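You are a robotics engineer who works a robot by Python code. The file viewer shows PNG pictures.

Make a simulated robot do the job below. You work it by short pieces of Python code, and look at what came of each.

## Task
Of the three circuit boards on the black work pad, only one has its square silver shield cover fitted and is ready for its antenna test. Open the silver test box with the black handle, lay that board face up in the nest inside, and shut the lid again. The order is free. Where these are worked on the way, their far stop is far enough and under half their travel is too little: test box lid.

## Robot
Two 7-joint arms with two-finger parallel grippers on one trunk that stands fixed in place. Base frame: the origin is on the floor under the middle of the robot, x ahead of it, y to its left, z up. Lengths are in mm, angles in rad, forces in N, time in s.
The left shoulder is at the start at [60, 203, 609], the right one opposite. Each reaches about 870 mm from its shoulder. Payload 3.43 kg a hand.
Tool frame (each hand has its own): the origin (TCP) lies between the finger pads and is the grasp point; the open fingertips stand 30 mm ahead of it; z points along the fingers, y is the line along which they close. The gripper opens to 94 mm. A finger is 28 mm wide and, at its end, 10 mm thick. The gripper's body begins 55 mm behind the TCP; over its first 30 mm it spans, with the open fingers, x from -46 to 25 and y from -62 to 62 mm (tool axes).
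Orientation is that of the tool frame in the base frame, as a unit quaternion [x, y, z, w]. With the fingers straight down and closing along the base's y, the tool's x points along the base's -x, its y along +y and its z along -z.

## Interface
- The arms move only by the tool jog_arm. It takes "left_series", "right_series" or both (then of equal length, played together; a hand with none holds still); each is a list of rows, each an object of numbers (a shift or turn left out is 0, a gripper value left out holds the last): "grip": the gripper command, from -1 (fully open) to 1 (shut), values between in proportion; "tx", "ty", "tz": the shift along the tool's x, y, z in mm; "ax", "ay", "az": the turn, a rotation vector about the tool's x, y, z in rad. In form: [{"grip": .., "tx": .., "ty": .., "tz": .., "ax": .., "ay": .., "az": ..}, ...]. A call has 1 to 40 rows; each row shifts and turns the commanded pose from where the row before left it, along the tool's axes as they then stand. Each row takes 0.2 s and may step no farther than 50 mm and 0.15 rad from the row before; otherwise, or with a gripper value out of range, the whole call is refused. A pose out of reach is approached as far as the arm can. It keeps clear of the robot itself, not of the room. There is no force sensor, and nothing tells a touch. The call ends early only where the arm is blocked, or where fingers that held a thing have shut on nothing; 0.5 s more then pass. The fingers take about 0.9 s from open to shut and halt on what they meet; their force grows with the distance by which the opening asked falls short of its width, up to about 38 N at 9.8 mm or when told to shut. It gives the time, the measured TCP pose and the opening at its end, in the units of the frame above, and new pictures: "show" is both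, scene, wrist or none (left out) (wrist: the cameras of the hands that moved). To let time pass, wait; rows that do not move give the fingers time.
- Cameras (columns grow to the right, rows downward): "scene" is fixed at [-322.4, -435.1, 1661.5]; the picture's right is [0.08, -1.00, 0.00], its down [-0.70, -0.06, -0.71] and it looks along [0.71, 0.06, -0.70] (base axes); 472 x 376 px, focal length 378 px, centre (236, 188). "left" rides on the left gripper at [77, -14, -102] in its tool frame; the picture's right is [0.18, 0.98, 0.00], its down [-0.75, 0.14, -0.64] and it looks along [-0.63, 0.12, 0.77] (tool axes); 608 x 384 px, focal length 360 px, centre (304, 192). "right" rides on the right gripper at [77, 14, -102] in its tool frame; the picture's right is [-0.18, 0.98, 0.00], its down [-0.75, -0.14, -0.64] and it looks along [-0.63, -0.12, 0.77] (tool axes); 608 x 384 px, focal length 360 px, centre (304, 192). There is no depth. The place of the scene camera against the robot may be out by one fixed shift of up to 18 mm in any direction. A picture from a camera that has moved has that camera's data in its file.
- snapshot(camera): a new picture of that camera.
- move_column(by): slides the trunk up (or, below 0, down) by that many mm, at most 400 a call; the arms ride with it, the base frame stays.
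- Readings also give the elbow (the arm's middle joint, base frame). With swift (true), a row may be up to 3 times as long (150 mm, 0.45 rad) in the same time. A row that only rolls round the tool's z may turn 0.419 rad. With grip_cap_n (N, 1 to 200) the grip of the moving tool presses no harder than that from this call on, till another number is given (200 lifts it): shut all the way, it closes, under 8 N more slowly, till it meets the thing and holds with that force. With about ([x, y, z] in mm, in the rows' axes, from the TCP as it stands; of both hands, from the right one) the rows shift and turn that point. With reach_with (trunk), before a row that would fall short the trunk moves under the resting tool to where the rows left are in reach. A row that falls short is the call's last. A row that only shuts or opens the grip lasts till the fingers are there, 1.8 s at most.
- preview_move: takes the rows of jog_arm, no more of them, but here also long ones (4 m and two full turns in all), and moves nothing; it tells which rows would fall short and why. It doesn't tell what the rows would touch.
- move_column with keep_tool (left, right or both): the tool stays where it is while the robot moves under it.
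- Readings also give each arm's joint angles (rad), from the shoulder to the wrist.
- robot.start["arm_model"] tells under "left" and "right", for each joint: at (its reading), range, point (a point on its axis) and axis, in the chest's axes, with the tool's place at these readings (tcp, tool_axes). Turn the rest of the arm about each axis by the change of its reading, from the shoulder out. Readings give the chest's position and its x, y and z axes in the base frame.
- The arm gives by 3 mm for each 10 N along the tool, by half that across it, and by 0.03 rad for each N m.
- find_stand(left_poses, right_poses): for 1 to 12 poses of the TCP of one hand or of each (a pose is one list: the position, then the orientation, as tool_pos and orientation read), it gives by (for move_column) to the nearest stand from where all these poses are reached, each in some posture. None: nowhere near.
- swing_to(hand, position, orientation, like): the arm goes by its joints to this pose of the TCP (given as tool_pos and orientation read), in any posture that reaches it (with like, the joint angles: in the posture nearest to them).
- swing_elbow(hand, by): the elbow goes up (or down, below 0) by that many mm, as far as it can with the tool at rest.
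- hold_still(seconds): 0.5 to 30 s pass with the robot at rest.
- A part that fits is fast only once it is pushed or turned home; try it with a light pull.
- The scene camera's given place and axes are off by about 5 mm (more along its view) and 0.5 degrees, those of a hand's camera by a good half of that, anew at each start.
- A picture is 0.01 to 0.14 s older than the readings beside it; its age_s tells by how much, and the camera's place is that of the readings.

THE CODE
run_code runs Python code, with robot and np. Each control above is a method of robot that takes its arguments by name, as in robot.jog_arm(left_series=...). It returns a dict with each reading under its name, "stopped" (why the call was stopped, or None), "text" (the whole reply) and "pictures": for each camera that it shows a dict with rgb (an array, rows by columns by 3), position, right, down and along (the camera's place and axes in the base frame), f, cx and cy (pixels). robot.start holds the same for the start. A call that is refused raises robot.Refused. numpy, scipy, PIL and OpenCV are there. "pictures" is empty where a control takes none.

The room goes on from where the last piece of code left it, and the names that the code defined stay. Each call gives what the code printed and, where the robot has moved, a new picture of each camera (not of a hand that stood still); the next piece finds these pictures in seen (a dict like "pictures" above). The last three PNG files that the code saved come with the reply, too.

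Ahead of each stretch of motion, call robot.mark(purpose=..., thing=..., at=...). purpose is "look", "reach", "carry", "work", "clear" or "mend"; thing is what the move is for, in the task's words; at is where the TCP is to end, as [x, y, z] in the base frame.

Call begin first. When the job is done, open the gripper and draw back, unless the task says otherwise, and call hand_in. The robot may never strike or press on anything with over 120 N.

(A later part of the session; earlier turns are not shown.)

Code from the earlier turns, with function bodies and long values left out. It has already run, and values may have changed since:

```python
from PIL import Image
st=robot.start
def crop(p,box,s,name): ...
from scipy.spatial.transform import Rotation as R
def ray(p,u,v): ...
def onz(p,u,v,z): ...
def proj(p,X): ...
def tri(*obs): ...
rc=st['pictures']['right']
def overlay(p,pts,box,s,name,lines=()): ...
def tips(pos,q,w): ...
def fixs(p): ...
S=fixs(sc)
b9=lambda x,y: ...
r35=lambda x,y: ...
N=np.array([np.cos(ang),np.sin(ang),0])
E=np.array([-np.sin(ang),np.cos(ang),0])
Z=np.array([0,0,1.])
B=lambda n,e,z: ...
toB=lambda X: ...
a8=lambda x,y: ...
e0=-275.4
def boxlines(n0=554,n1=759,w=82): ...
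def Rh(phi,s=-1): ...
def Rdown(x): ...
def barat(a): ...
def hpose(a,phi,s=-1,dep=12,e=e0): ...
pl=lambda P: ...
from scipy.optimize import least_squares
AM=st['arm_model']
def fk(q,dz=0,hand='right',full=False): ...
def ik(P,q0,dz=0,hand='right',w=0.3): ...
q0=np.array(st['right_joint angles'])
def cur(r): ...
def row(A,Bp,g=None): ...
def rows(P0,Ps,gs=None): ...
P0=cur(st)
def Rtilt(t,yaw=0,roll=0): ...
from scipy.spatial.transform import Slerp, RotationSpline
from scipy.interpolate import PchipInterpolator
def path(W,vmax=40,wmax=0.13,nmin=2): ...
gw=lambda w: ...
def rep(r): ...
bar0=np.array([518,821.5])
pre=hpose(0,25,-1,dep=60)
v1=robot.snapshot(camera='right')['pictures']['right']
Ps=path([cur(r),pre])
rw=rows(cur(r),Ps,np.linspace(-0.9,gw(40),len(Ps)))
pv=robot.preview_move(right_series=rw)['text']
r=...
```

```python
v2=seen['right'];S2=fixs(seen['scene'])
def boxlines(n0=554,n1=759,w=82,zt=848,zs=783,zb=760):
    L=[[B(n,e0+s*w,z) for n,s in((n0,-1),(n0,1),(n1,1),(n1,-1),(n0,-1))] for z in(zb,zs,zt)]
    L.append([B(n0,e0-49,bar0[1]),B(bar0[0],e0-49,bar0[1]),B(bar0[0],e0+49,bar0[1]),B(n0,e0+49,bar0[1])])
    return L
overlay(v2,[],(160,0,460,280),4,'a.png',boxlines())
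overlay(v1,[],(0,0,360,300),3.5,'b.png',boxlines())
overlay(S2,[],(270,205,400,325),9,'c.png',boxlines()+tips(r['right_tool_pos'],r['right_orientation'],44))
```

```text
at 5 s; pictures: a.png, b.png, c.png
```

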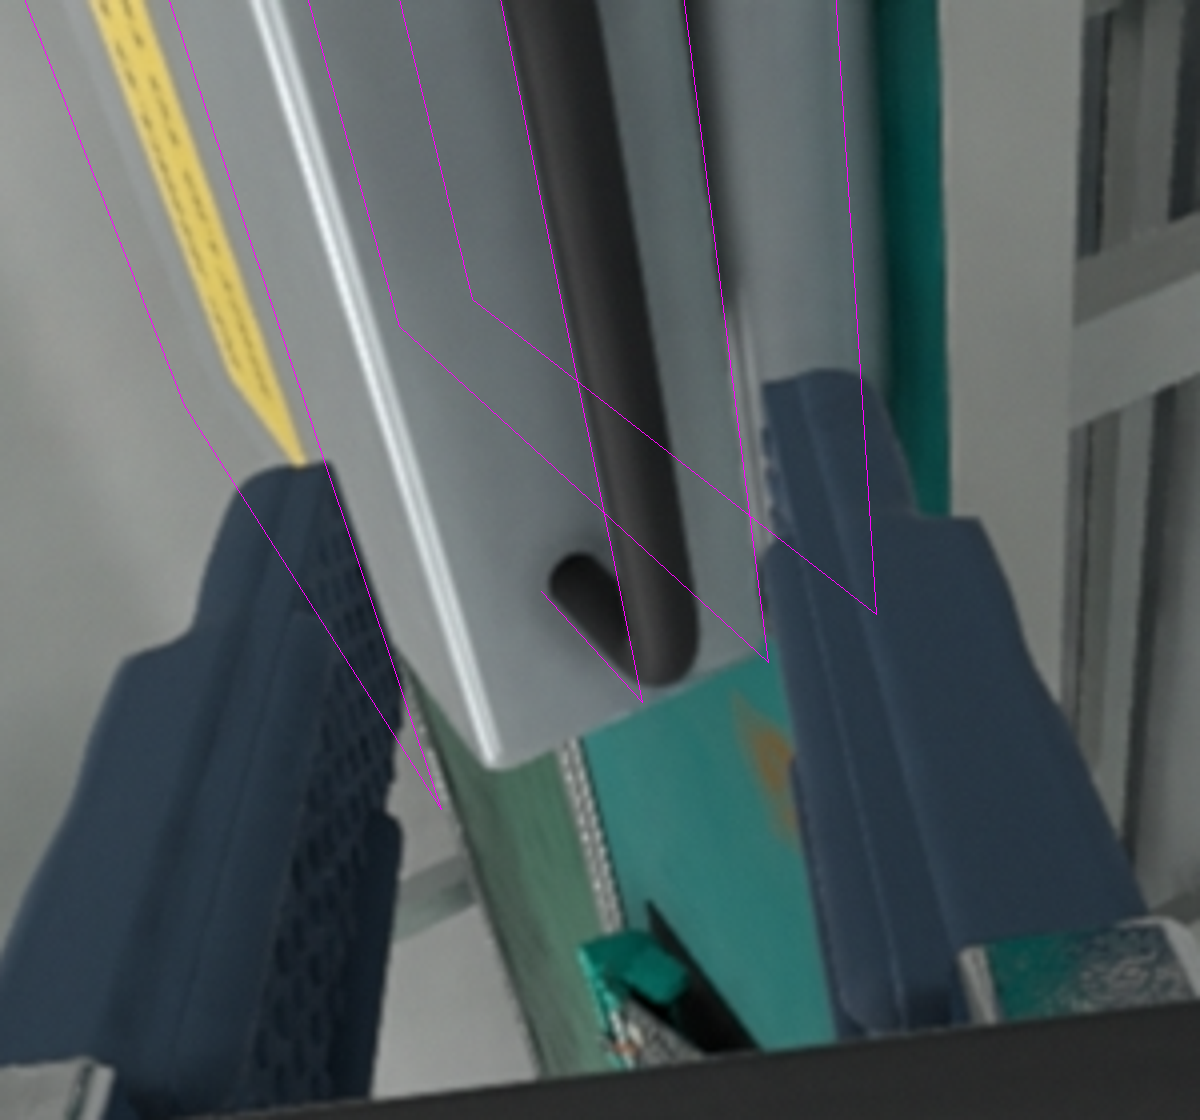

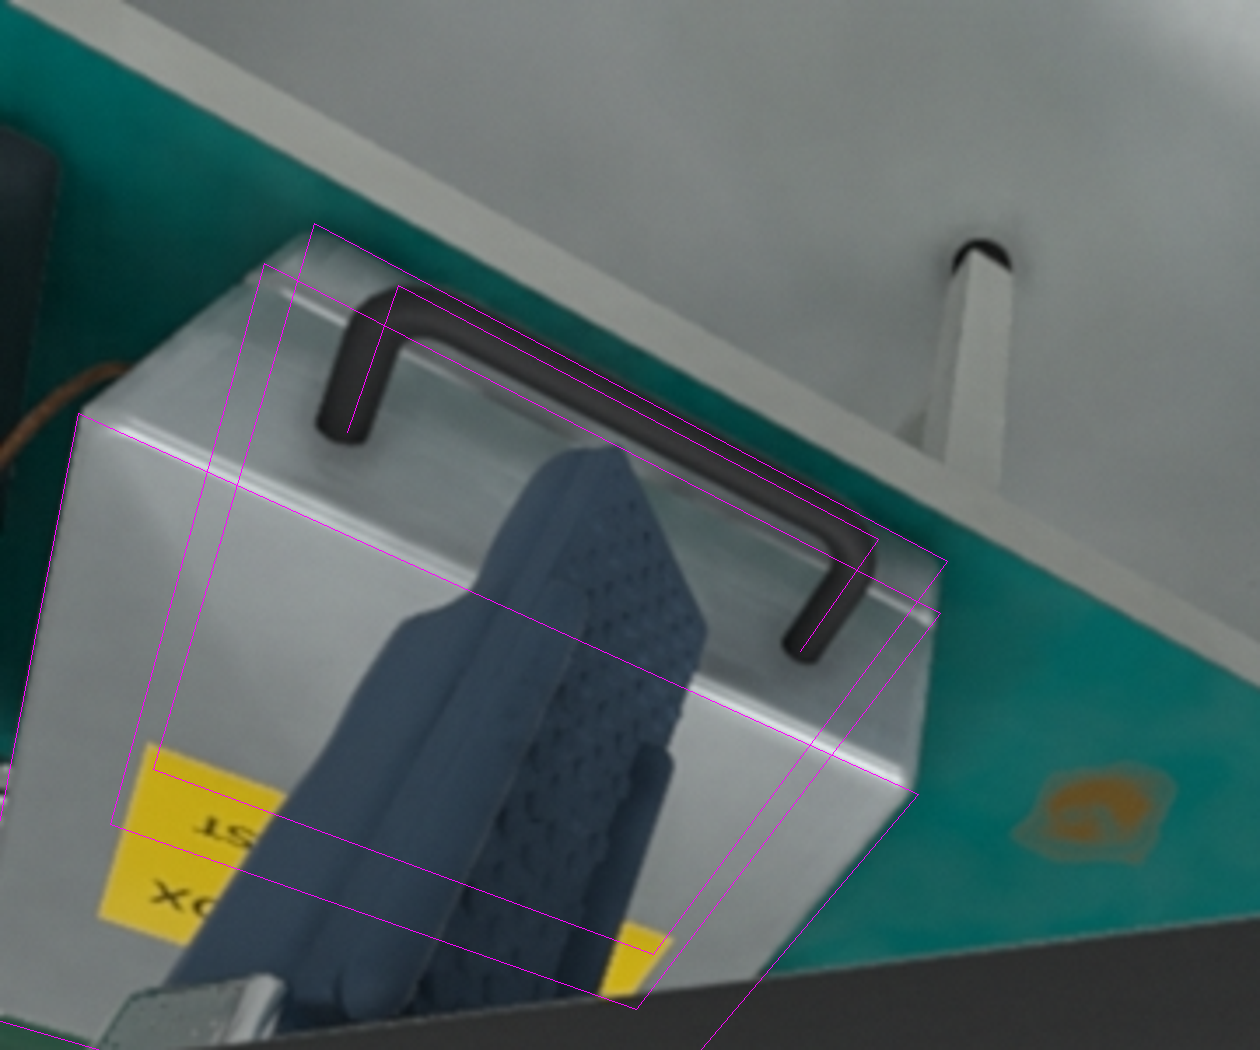

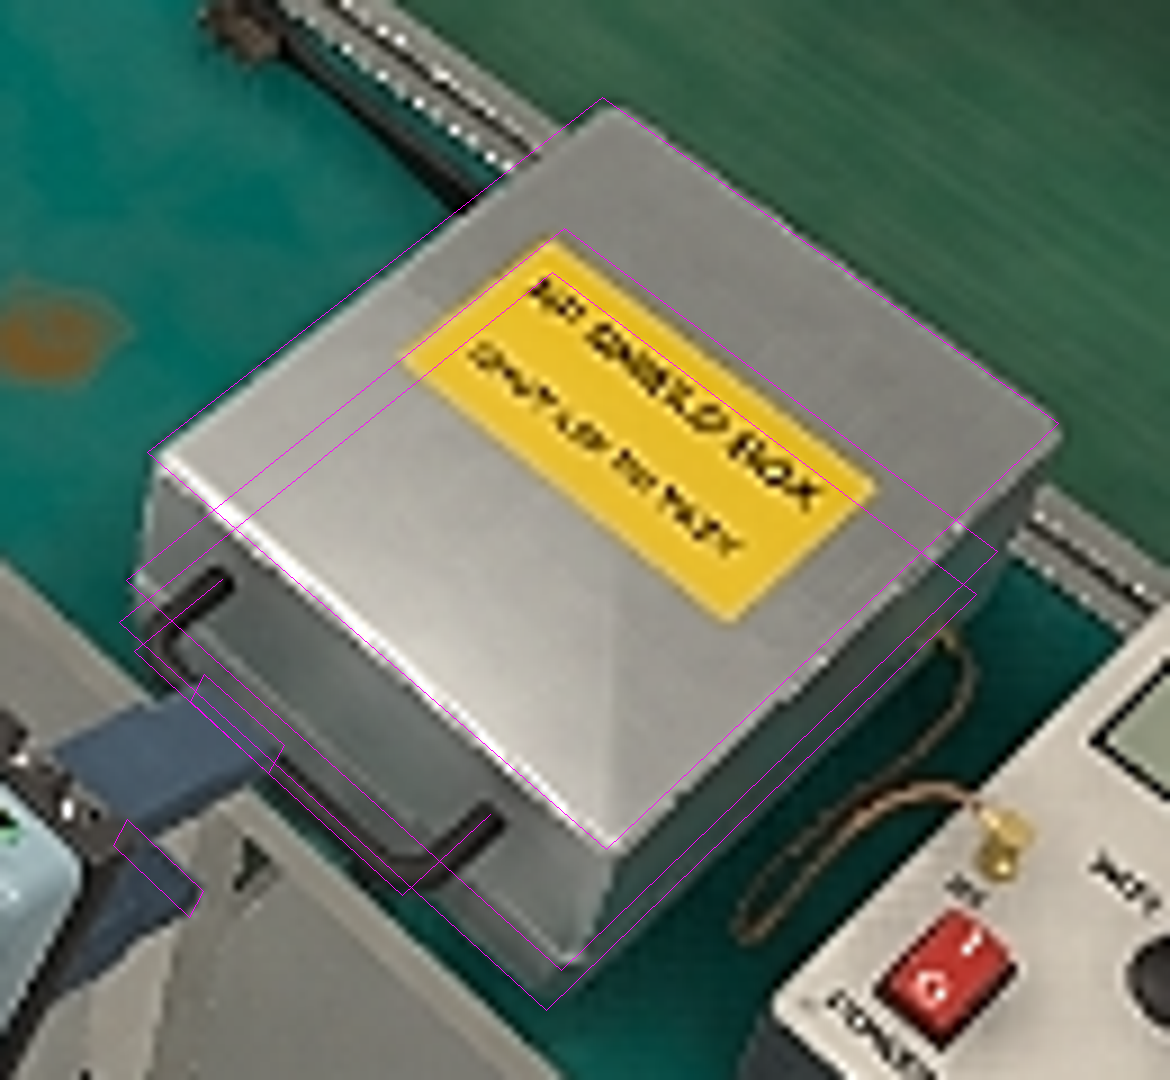

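```python
f2=lambda x,y:(160+x/4,y/4); f1=lambda x,y:(x/3.5,y/3.5)
def line_nz(*obs):
    A=[];b=[]
    for p,u,v in obs:
        o,d=ray(p,u,v);o=np.array([o@N,o[2]]);d=np.array([d@N,d[2]]);d/=np.linalg.norm(d);m=np.array([-d[1],d[0]]);A.append(m);b.append(m@o)
    A=np.array(A);b=np.array(b);x=np.linalg.lstsq(A,b,rcond=None)[0];return x.round(1),(A@x-b).round(1)
T=lambda *o:(toB(tri(*o)[0]),tri(*o)[1])
print('bar',line_nz((v2,*f2(552,5)),(v2,*f2(655,560)),(v1,*f1(480,330)),(v1,*f1(800,495)),(rc,*r35(300,478)),(rc,*r35(690,636))))
print('root+',T((v2,*f2(580,585)),(v1,*f1(803,645)),(rc,*r35(723,808))))
print('table edge',line_nz((v2,*f2(938,5)),(v2,*f2(950,500)),(v1,*f1(10,5)),(v1,*f1(1255,680)),(rc,0,83),(rc,372,259)))
print('bottom',line_nz((v2,*f2(877,5)),(v2,*f2(890,360)),(rc,*r35(300,350)),(rc,*r35(800,575))))
print('seam',line_nz((v2,*f2(745,400)),(v1,*f1(310,305)),(v1,*f1(900,603)),(rc,*r35(80,380)),(rc,*r35(850,708))))
print('topedge',line_nz((v2,*f2(265,5)),(v2,*f2(480,730)),(v1,*f1(200,462)),(v1,*f1(850,753)),(rc,*r35(100,722))))
print('label near +e',T((v2,*f2(303,468)),(S2,*b9(400,357))), toB(onz(v1,*f1(675,940),838)))
print('label near -e',T((v1,*f1(147,743)),(S2,*b9(730,625))))
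print('label near +e',T((v1,*f1(675,940)),(S2,*b9(400,357))))
print('label far -e',T((v1,*f1(98,917)),(S2,*b9(878,487))))
print('label far +e',T((v2,*f2(230,378)),(S2,*b9(552,236))))
print('stain',T((v1,*f1(1095,812)),(S2,*b9(48,335))),T((v1,*f1(1095,812)),(v2,*f2(772,765))))
for z in(836,838,840):
    print(z,[toB(onz(S,*b9(*q),z)).tolist() for q in((150,458),(615,100),(1068,430),(618,855))])
```

```text
bar (array([523.6, 814.4]), array([ 0.5,  0.8,  0.6,  1.4, -2.1, -1. ]))
root+ (array([ 557.3, -224.6,  815.6]), [2.2, 0.8, 2.3])
table edge (array([549.9, 747. ]), array([ 0.7,  0.7, -0.1,  2.1, -2. , -1.4]))
bottom (array([565.5, 746.3]), array([ 0.4, -0.4, -0.5,  0.5]))
seam (array([561.6, 778.7]), array([ 1.1,  0.4,  1.3, -1.3, -1.4]))
topedge (array([563.8, 835.8]), array([ 0.4,  0.2, -0.1,  0.9, -1.3]))
label near +e (array([ 641.1, -217. ,  839.1]), [2.4, 2.4]) [ 643.6 -214.4  838. ]
label near -e (array([ 635.8, -335.8,  844.1]), [0.1, 0.1])
label near +e (array([ 638.4, -215.7,  841.8]), [0.1, 0.1])
label far -e (array([ 704.3, -335.4,  844.6]), [0.1, 0.1])
label far +e (array([ 710.2, -215.1,  839.1]), [0.2, 0.2])
stain (array([622.7, -96. , 746.3]), [0.3, 0.3]) (array([622.7, -99.9, 749.6]), [3.0, 3.0])
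836 [[560.2, -190.1, 836.0], [771.1, -191.6, 836.0], [769.2, -357.8, 836.0], [562.0, -357.4, 836.0]]
838 [[559.0, -190.9, 838.0], [769.4, -192.5, 838.0], [767.5, -358.2, 838.0], [560.8, -357.9, 838.0]]
840 [[557.9, -191.8, 840.0], [767.7, -193.3, 840.0], [765.8, -358.6, 840.0], [559.7, -358.3, 840.0]]
at 5 s; pictures: none, as the robot has not moved
```

```python
bar0=np.array([523.6,814.4]);hinge=np.array([770,778.]);e0=-275
G=hpose(0,25,-1,dep=12)
robot.mark(purpose='reach',thing='black handle of the test box lid',at=G[0].tolist())
Ps=path([cur(r),G],vmax=18);rw=rows(cur(r),Ps,np.linspace(gw(40),gw(30),len(Ps)))+[dict(grip=1)]
r=robot.jog_arm(right_series=rw,grip_cap_n=18);rep(r);print(toB(G[0]))
print(robot.preview_move(right_series=rows(cur(r),[hpose(a,25) for a in range(5,116,5)]))['text'])
```

```text
None tcp [ 511.9 -274.6  819.1] z [ 0.904 -0.004 -0.428] w 9.9 q [0.553, -0.881, -0.468, 2.395, -0.326, 0.185, -1.854] chest [0.2, 0.2, 691.5] elbow [  19.3 -237.4  961.3]
[ 512.7 -275.4  819.5]
right hand would fall short: row 22, 23 (row 22: the arm is stretched; short by 4.0 mm and 0.0 rad; no clear posture reaches the last pose from here; it does with the tool turned by [-0.367, -0.367, 0.0] rad about the base axes; with reach_with the robot looks for a place from which the rows are in reach)
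at 8 s; pictures: scene, right
```

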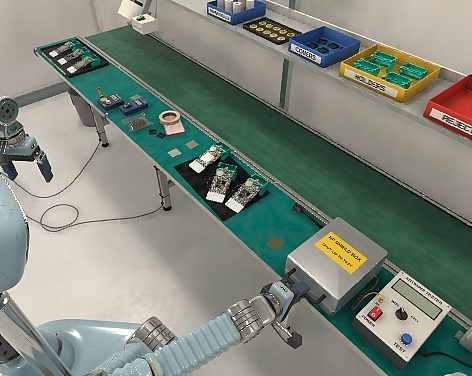

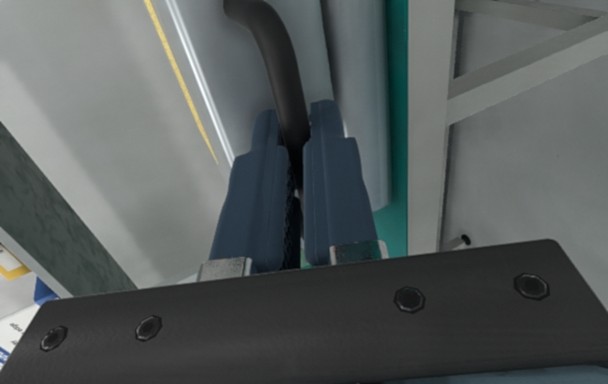

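```python
v3=seen['right']
angs=[1.5,4,8,13,18.5,24,30,36,42,48,53.5,58.5,62.5,65]
Ps=[hpose(a,25) for a in angs]
robot.mark(purpose='work',thing='test box lid',at=Ps[-1][0].tolist())
r=robot.jog_arm(right_series=rows(cur(r),Ps));rep(r);print(toB(Ps[-1][0]))
```

```text
None tcp [ 684.9 -277.8 1025.9] z [ 0.909 -0.005 -0.417] w 9.9 q [0.447, -0.325, -0.351, 1.408, -0.159, 0.637, -1.782] chest [0.1, 0.6, 691.4] elbow [ 198.8 -224.4 1019.2]
[ 688.  -275.4 1021.8]
at 11 s; pictures: scene, right
```

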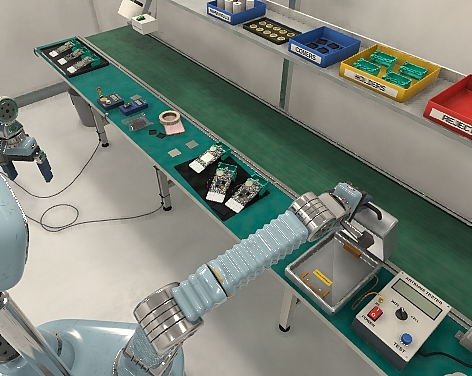

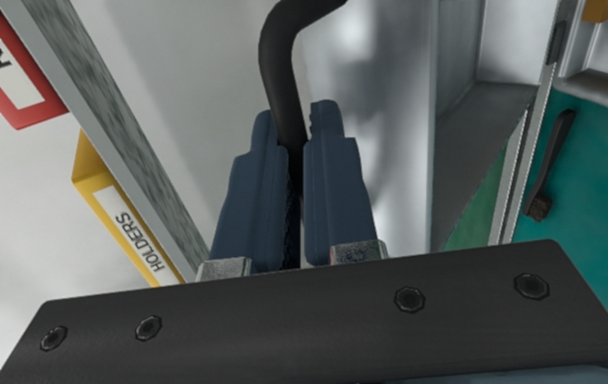

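```python
v4=seen['right'];S4=fixs(seen['scene']);r4=r
def lidpt(n,e,z,a):
    d=np.array([n,z])-hinge;c,s=np.cos(np.radians(a)),np.sin(np.radians(a));q=hinge+np.array([d[0]*c+d[1]*s,-d[0]*s+d[1]*c]);return B(q[0],e,q[1])
def lidlines(a,n0=560,n1=767,w=83,zt=840,zs=778):
    L=[[lidpt(n,e0+s*w,z,a) for n,s in((n0,-1),(n0,1),(n1,1),(n1,-1),(n0,-1))] for z in(zs,zt)]
    L.append([lidpt(n,e0+e,bar0[1],a) for n,e in((n0,-49),(bar0[0],-49),(bar0[0],49),(n0,49))])
    L.append([B(n,e0+s*w,zs) for n,s in((n0,-1),(n0,1),(n1,1),(n1,-1),(n0,-1))])
    L.append([B(hinge[0],e0-100,hinge[1]),B(hinge[0],e0+100,hinge[1])])
    return L
overlay(v4,[],(230,0,608,280),3.3,'a.png',lidlines(65))
overlay(S4,[],(275,180,415,325),8,'b.png',lidlines(65))
crop(S4,(275,180,415,325),8,'c.png')
```

```text
at 11 s; pictures: a.png, b.png, c.png
```

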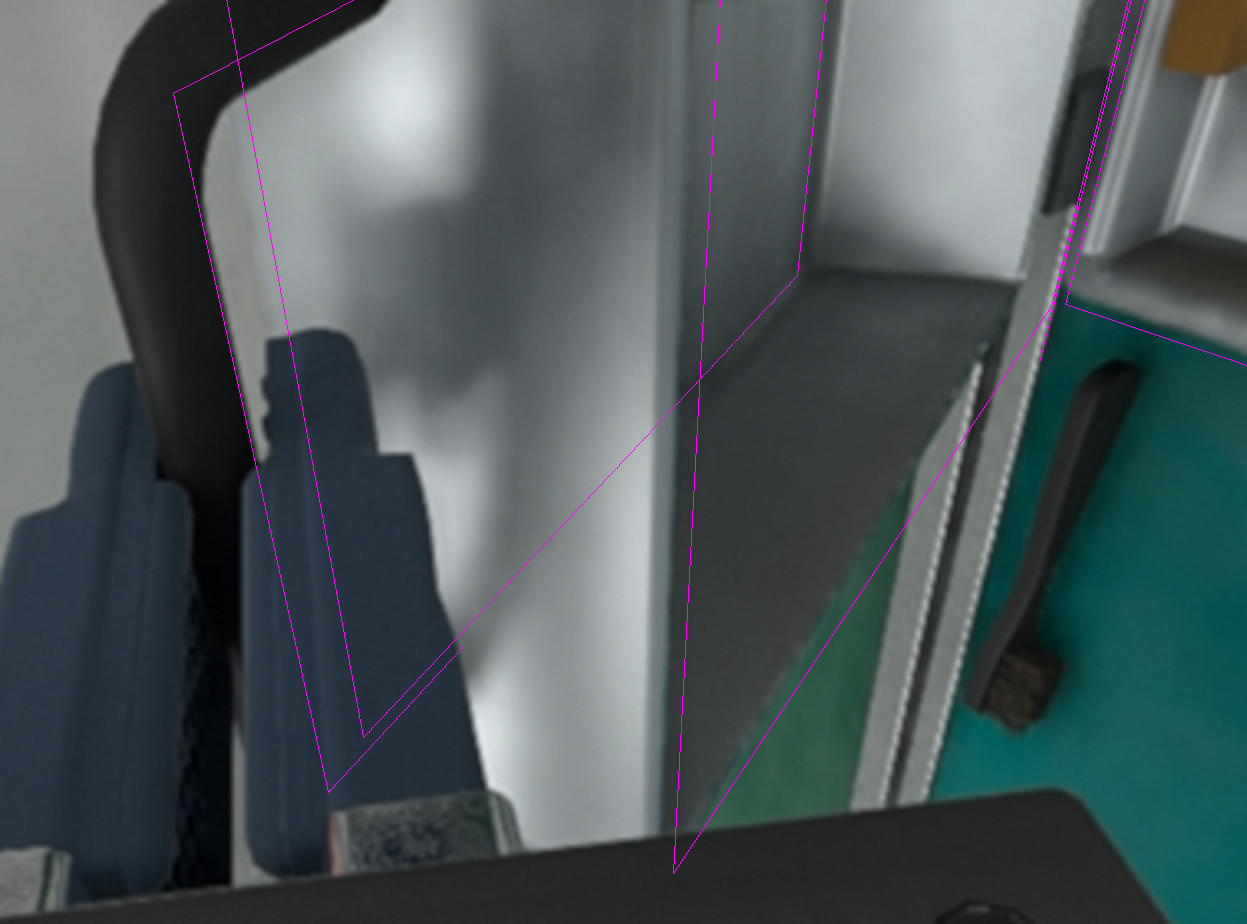

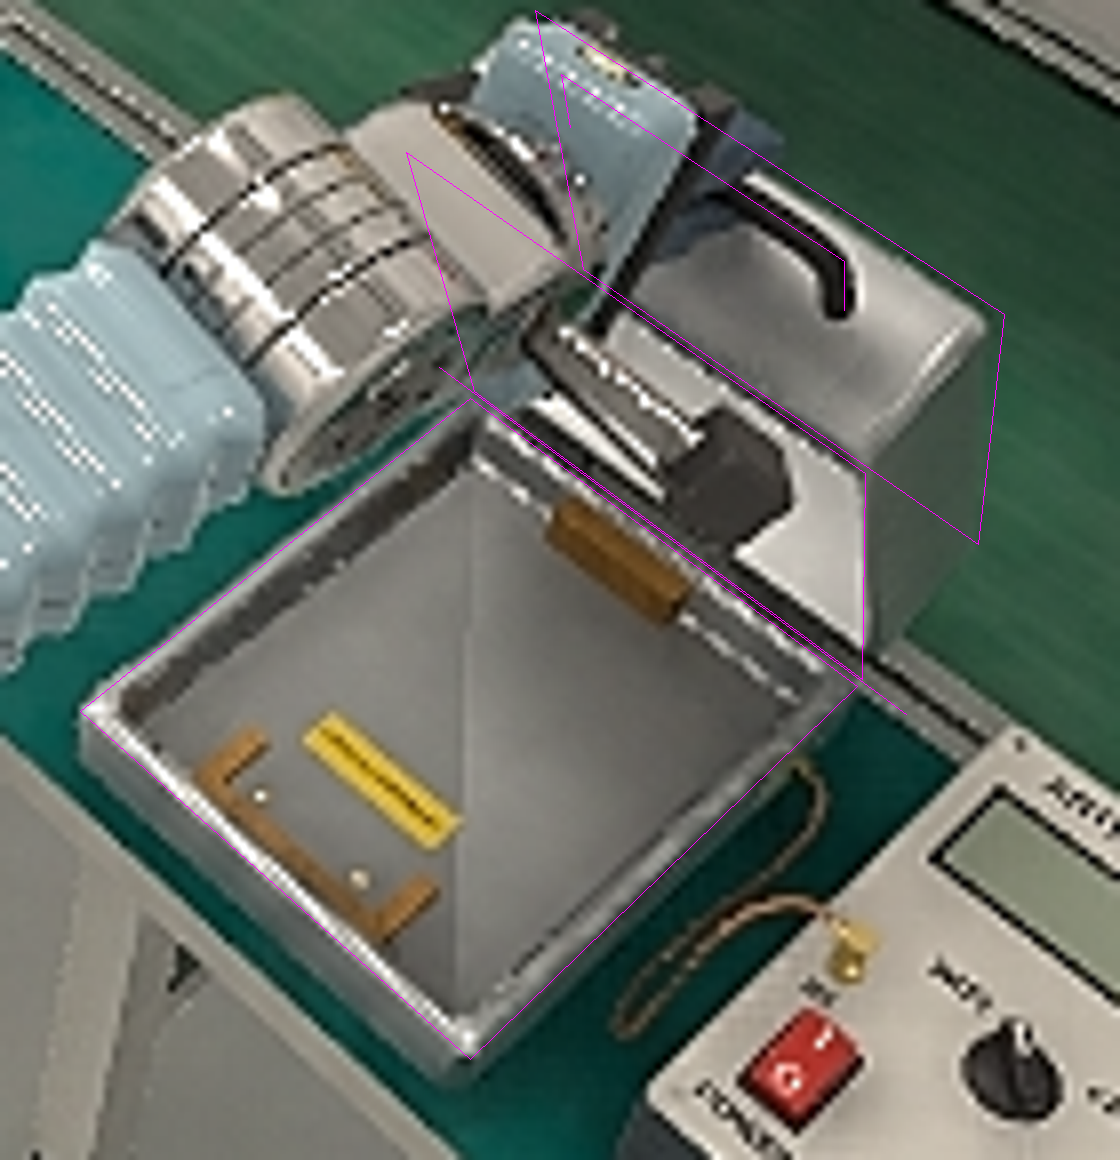

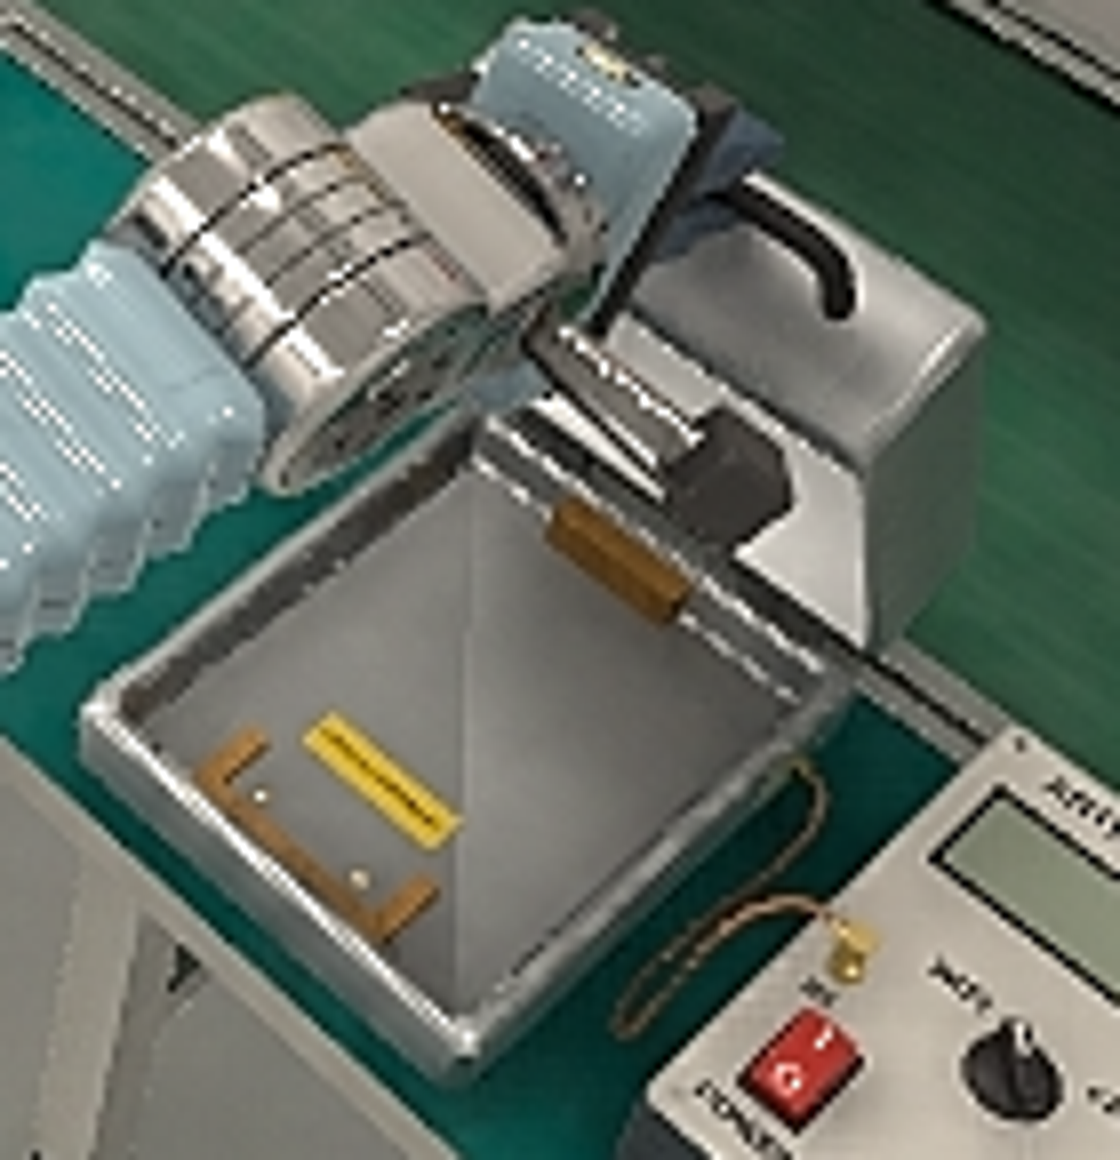

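```python
f4=lambda x,y:(230+x/3.3,y/3.3)
for z in(776,780,784):
    print(z,'knuckle',toB(onz(v4,*f4(1073,140),z)),'base back edge',toB(onz(v4,*f4(1072,240),z)))
print('lid rear edge',line_nz((v4,*f4(1030,250)),(S4,275+800/8,180+597/8)))
print('base rear edge',line_nz((v4,*f4(1072,240)),(S4,275+800/8,180+630/8)))
print('lid front edge',line_nz((v4,*f4(680,300)),(S4,275+800/8,180+435/8)))
print('bar',line_nz((v4,*f4(172,300)),(S4,275+775/8,180+222/8)))
P=cur(r4);print('bar if dep 12',toB(P[0]+12*P[1][:,2]))
im=Image.new('RGB',(1200,1000))
for i,v in enumerate((v3,v4)):
    im.paste(Image.fromarray(v['rgb']).crop((220,0,370,250)).resize((600,1000),Image.BICUBIC),(600*i,0))
im.save('a.png')
```

```text
776 knuckle [ 776.6 -229.8  776. ] base back edge [ 770.9 -207.   776. ]
780 knuckle [ 773.9 -231.6  780. ] base back edge [ 768.2 -209.1  780. ]
784 knuckle [ 771.1 -233.4  784. ] base back edge [ 765.6 -211.2  784. ]
lid rear edge (array([750.4, 819.5]), array([ 0., -0.]))
base rear edge (array([757.1, 796.7]), array([-0., -0.]))
lid front edge (array([660.5, 989.5]), array([-0., -0.]))
bar (array([ 689.1, 1024.5]), array([-0., -0.]))
bar if dep 12 [ 695.8 -277.9 1020.9]
at 11 s; pictures: a.png
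```

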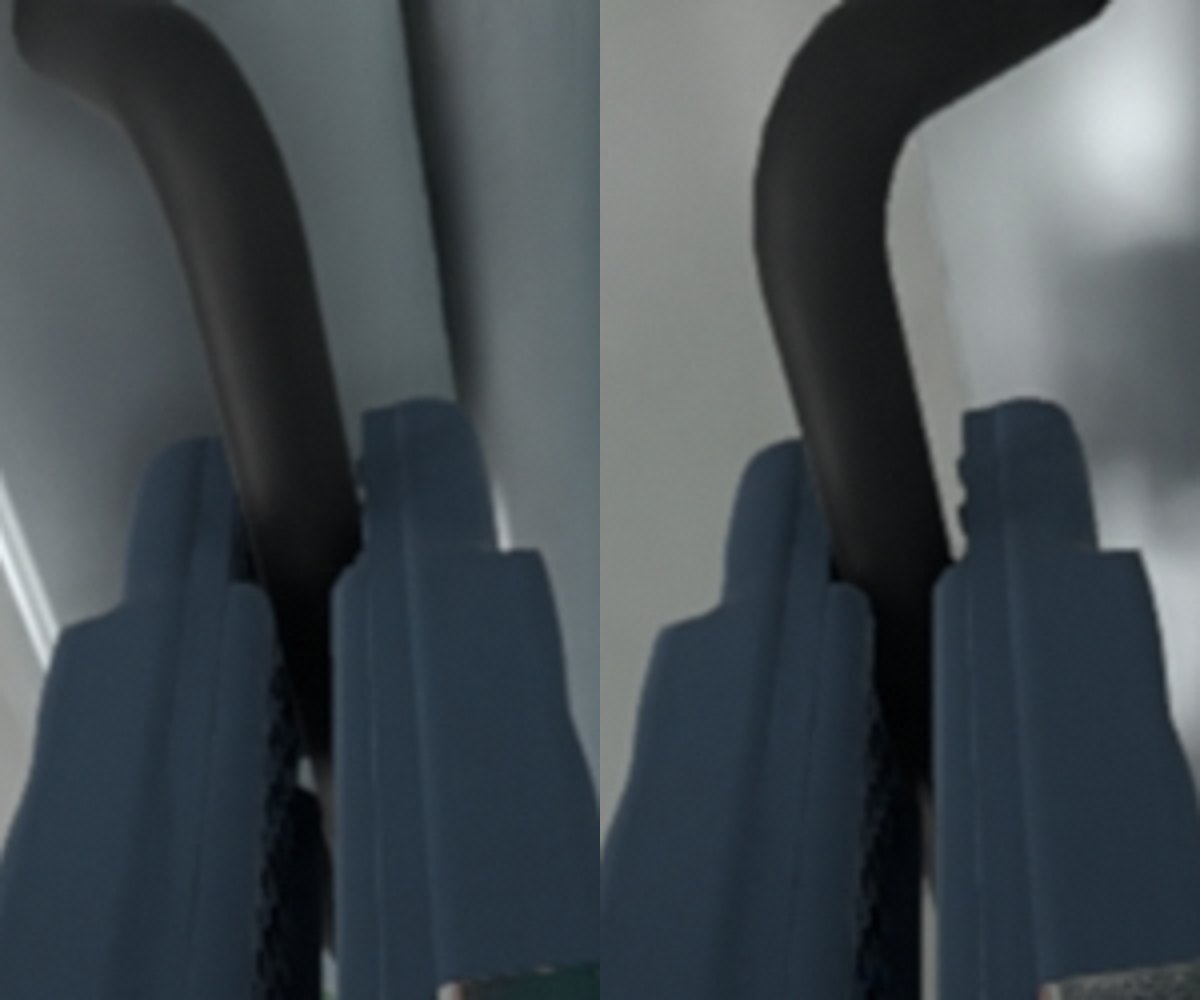

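```python
hinge=np.array([777.5,781.5]);bar0=np.array([523.0,814.0])
phi=lambda a:25-6*np.clip((a-63)/42,0,1)
angs=[65,69,74,79,84,89,93,96,98.5,100]
Ps=[hpose(a,phi(a),dep=6,e=-276.5) for a in angs]
print(robot.preview_move(right_series=rows(cur(r),Ps+[hpose(a,phi(a),dep=6,e=-276.5) for a in(103,106,109,112)]))['text'])
robot.mark(purpose='work',thing='test box lid',at=Ps[-1][0].tolist())
r=robot.jog_arm(right_series=rows(cur(r),Ps),grip_cap_n=9);rep(r);print(toB(Ps[-1][0]))
```

```text
every row is in reach
None tcp [ 848.2 -275.3 1027.7] z [ 0.941  0.002 -0.339] w 10.2 q [0.569, 0.274, -0.628, 0.716, 0.545, 0.745, -2.098] chest [0.4, 0.3, 691.4] elbow [ 382.9 -172.8  967.7]
[ 848.1 -276.5 1028.5]
at 14 s; pictures: scene, right
```

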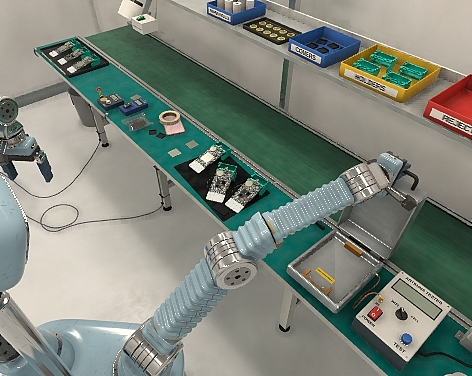

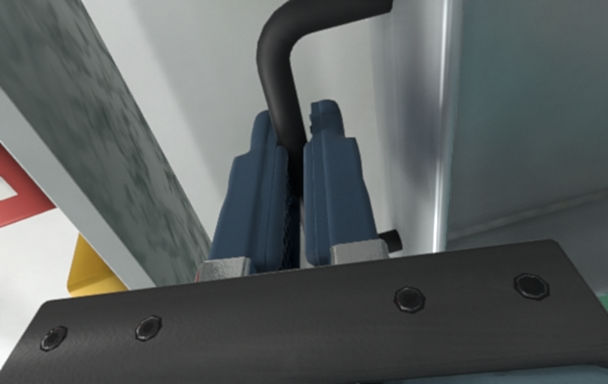

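```python
v5=seen['right'];S5=fixs(seen['scene']);r5=r
overlay(v5,[],(230,0,608,280),3.3,'a.png',lidlines(100))
overlay(S5,[],(275,140,435,325),6.5,'b.png',lidlines(100))
print('shelf edge',line_nz((v4,83,118),(v4,200,283),(v5,0,108),(v5,150,288)))
crop(S5,(280,220,390,320),11,'c.png')
```

```text
shelf edge (array([ 919.2, 1127.5]), array([-4.9,  4.2, -1. ,  1.7]))
at 14 s; pictures: a.png, b.png, c.png
```

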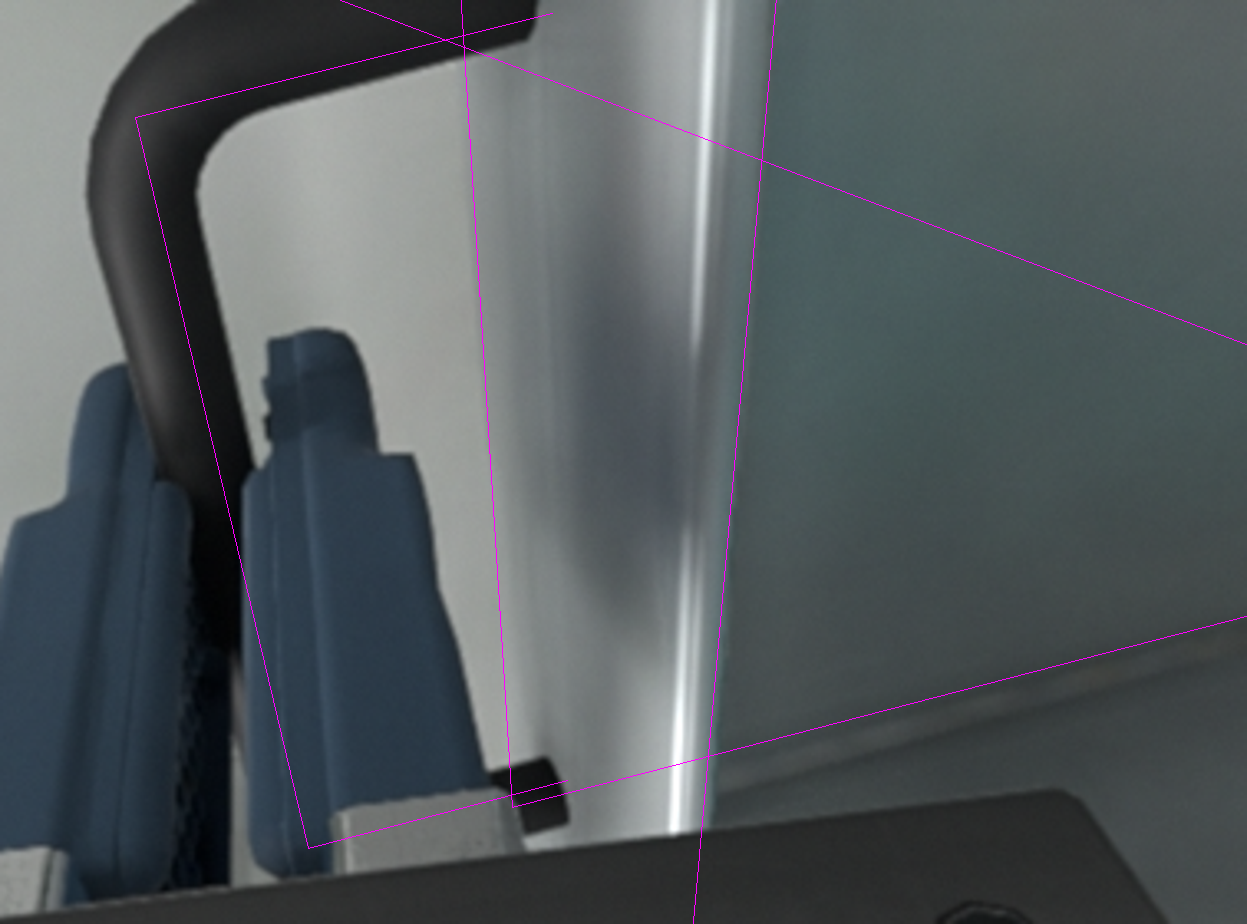

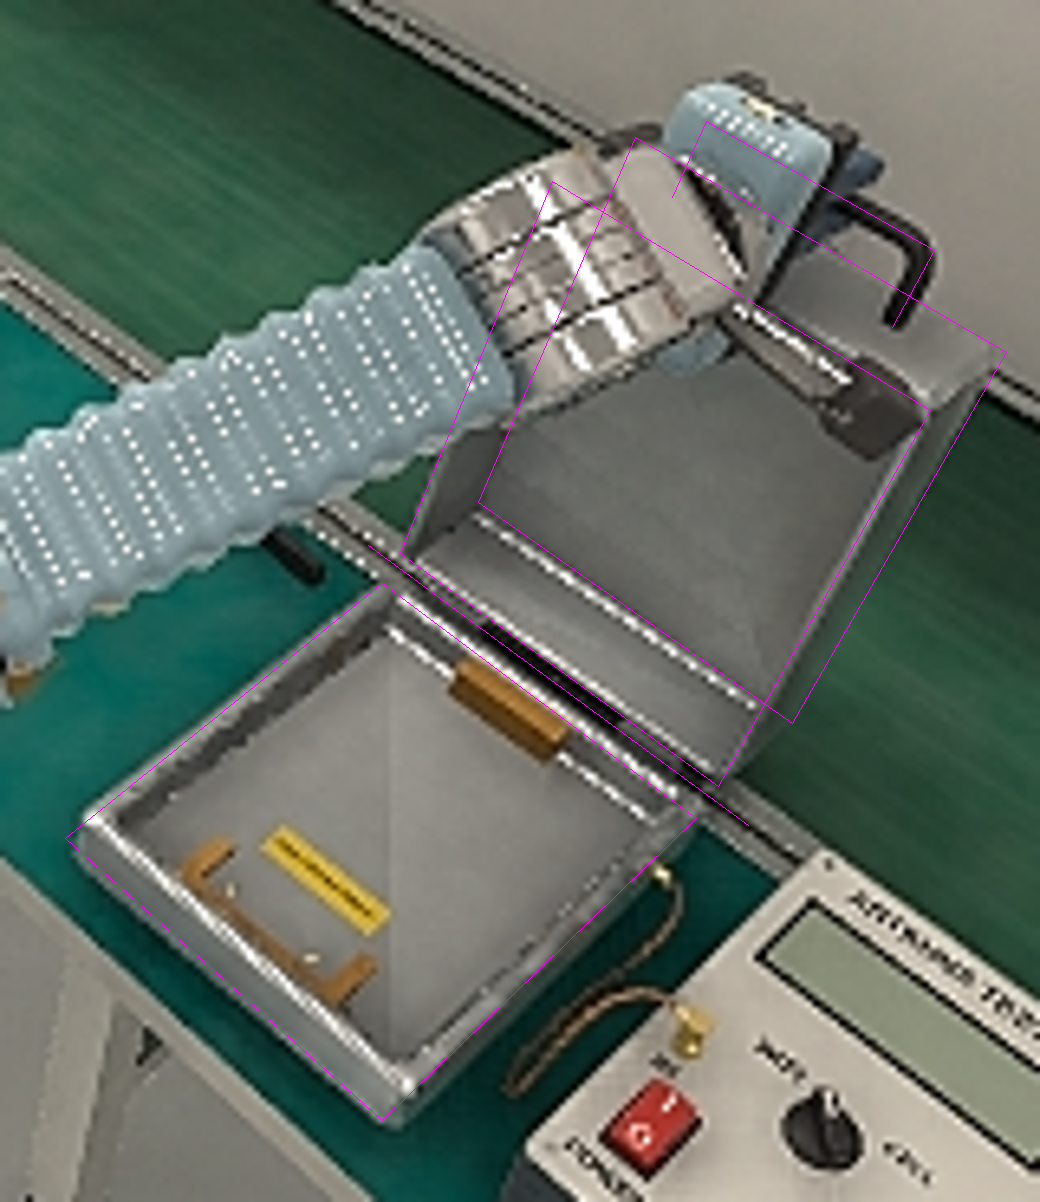

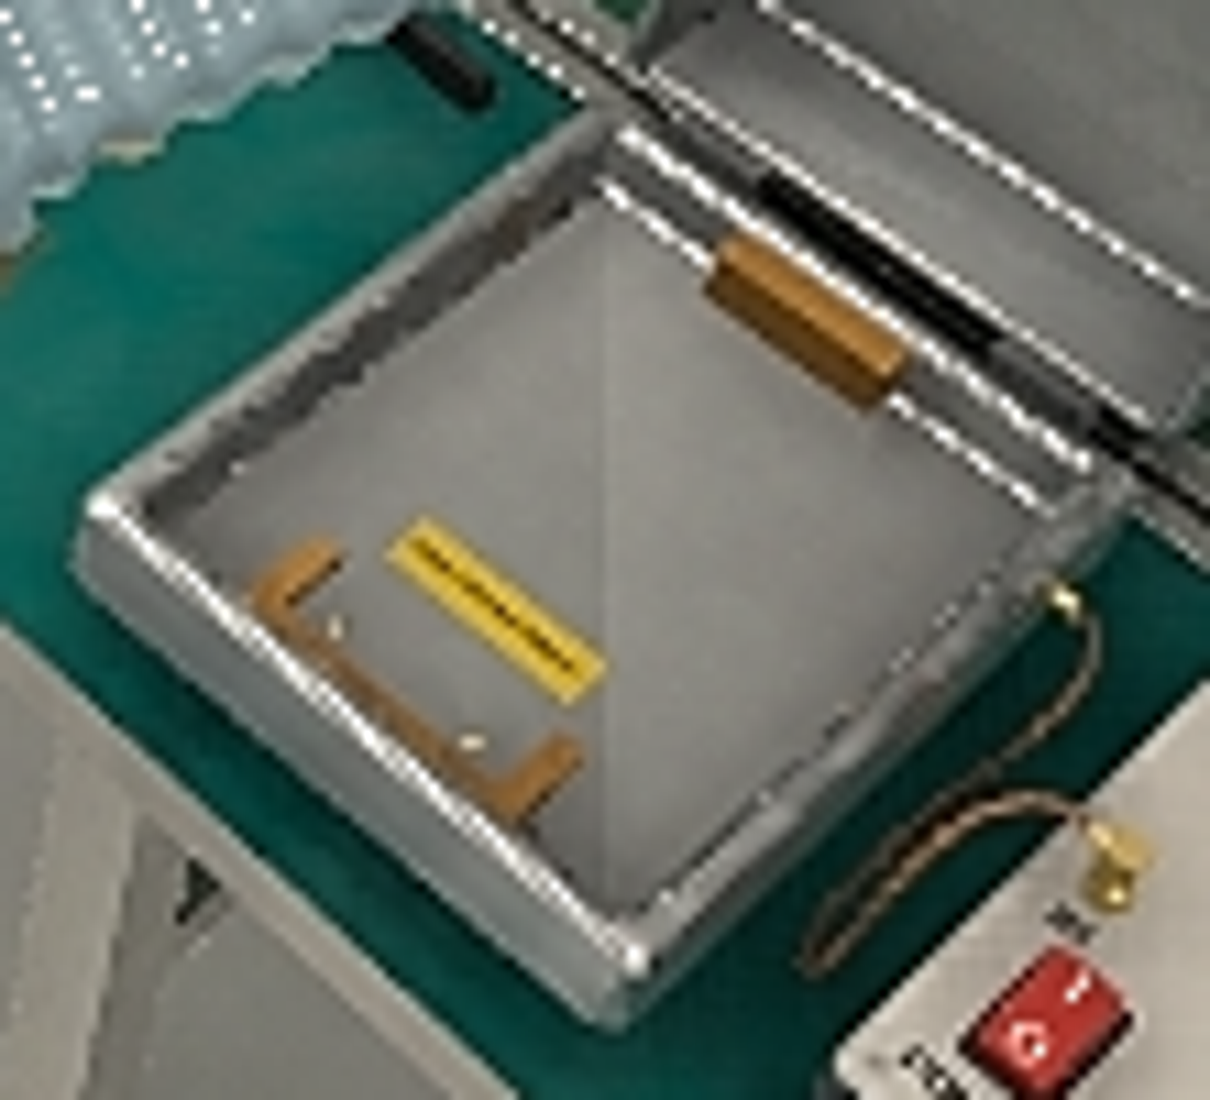

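```python
im=Image.new('RGB',(1400,1000))
for i,v in enumerate((S4,S5)):
    im.paste(Image.fromarray(v['rgb']).crop((280,220,350,320)).resize((700,1000),Image.BICUBIC),(700*i,0))
im.save('a.png')
def ycent(p,box):
    a=p['rgb'][box[1]:box[3],box[0]:box[2]].astype(float);w=np.clip(a[...,1]-a[...,2]-40,0,None)*(a[...,1]>0.75*a[...,0])
    v,u=np.mgrid[box[1]:box[3],box[0]:box[2]];return (u*w).sum()/w.sum()+.5,(v*w).sum()/w.sum()+.5
c4,c5=ycent(S4,(311,263,338,288)),ycent(S5,(311,263,338,288));print(c4,c5)
L=toB(onz(S4,*c4,753));print(L)
def tip(n,e,z,t,pv=(767,748)):
    d=np.array([n,z])-pv;c,s=np.cos(np.radians(t)),np.sin(np.radians(t));return B(pv[0]+d[0]*c+d[1]*s,e,pv[1]-d[0]*s+d[1]*c)
for t in(0,2,3,4,5):print(t,proj(S4,tip(*L,t)).round(1),proj(S4,tip(560,-358,778,t)).round(1),proj(S4,tip(750,-275,765,t)).round(1))
```

```text
(np.float64(322.55804055099827), np.float64(277.5993654233091)) (np.float64(325.35794261721486), np.float64(275.6828201539538))
[ 630.9 -268.1  753. ]
0 [322.5 277.6] [333.8 312.5] [352.3 253. ]
2 [322.9 276.6] [334.6 310.8] [352.5 252.8]
3 [323.1 276.1] [335.1 309.9] [352.6 252.6]
4 [323.3 275.5] [335.6 309. ] [352.7 252.5]
5 [323.5 275. ] [336.  308.1] [352.8 252.4]
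at 14 s; pictures: a.png
```

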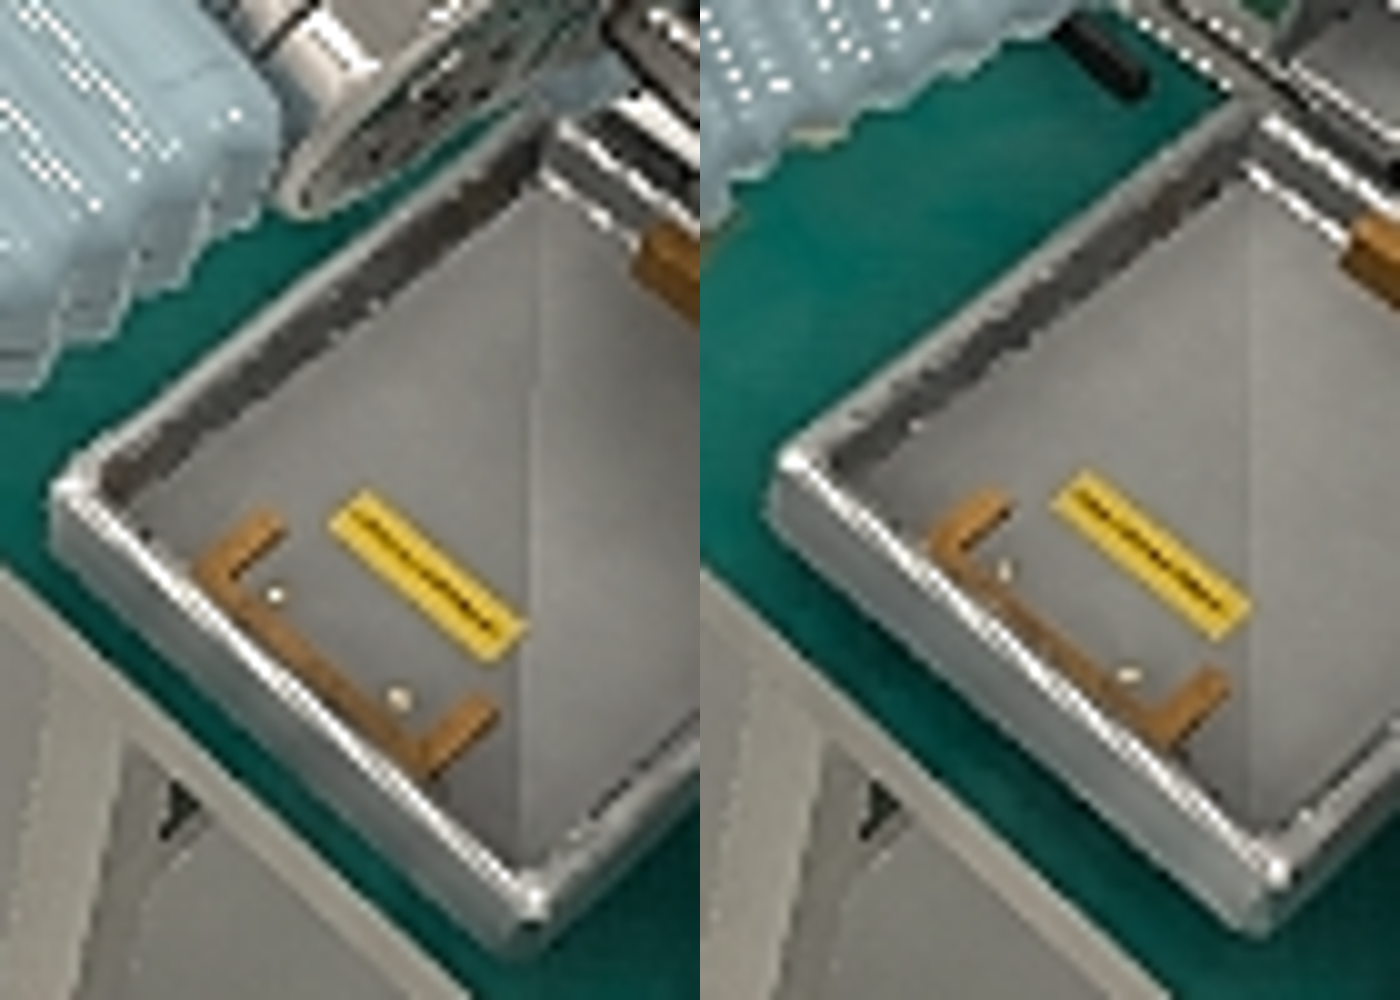

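```python
Ps=[hpose(a,20,dep=6,e=-275.5) for a in(99,97.8,96.6,95.6,94.9,94.5)]
robot.mark(purpose='mend',thing='test box lid',at=Ps[-1][0].tolist())
r=robot.jog_arm(right_series=rows(cur(r),Ps),show='both');rep(r);print(toB(Ps[-1][0]))
S6=fixs(r['pictures']['scene']);v6=r['pictures']['right'];r6=r
print(ycent(S6,(311,263,338,288)))
overlay(S6,[],(275,140,435,325),6.5,'b.png',lidlines(94.5))
overlay(v6,[],(230,0,608,280),3.3,'a.png',lidlines(94.5))
```

```text
None tcp [ 826.6 -275.6 1033.2] z [ 0.941  0.007 -0.337] w 10.3 q [0.487, 0.175, -0.632, 0.85, 0.466, 0.696, -2.108] chest [1.5, -1.1, 691.8] elbow [ 351.9 -176.4  986.2]
[ 824.2 -275.5 1034.7]
(np.float64(323.92988467324085), np.float64(277.8834196891192))
at 15 s; pictures: scene, right, b.png, a.png
```

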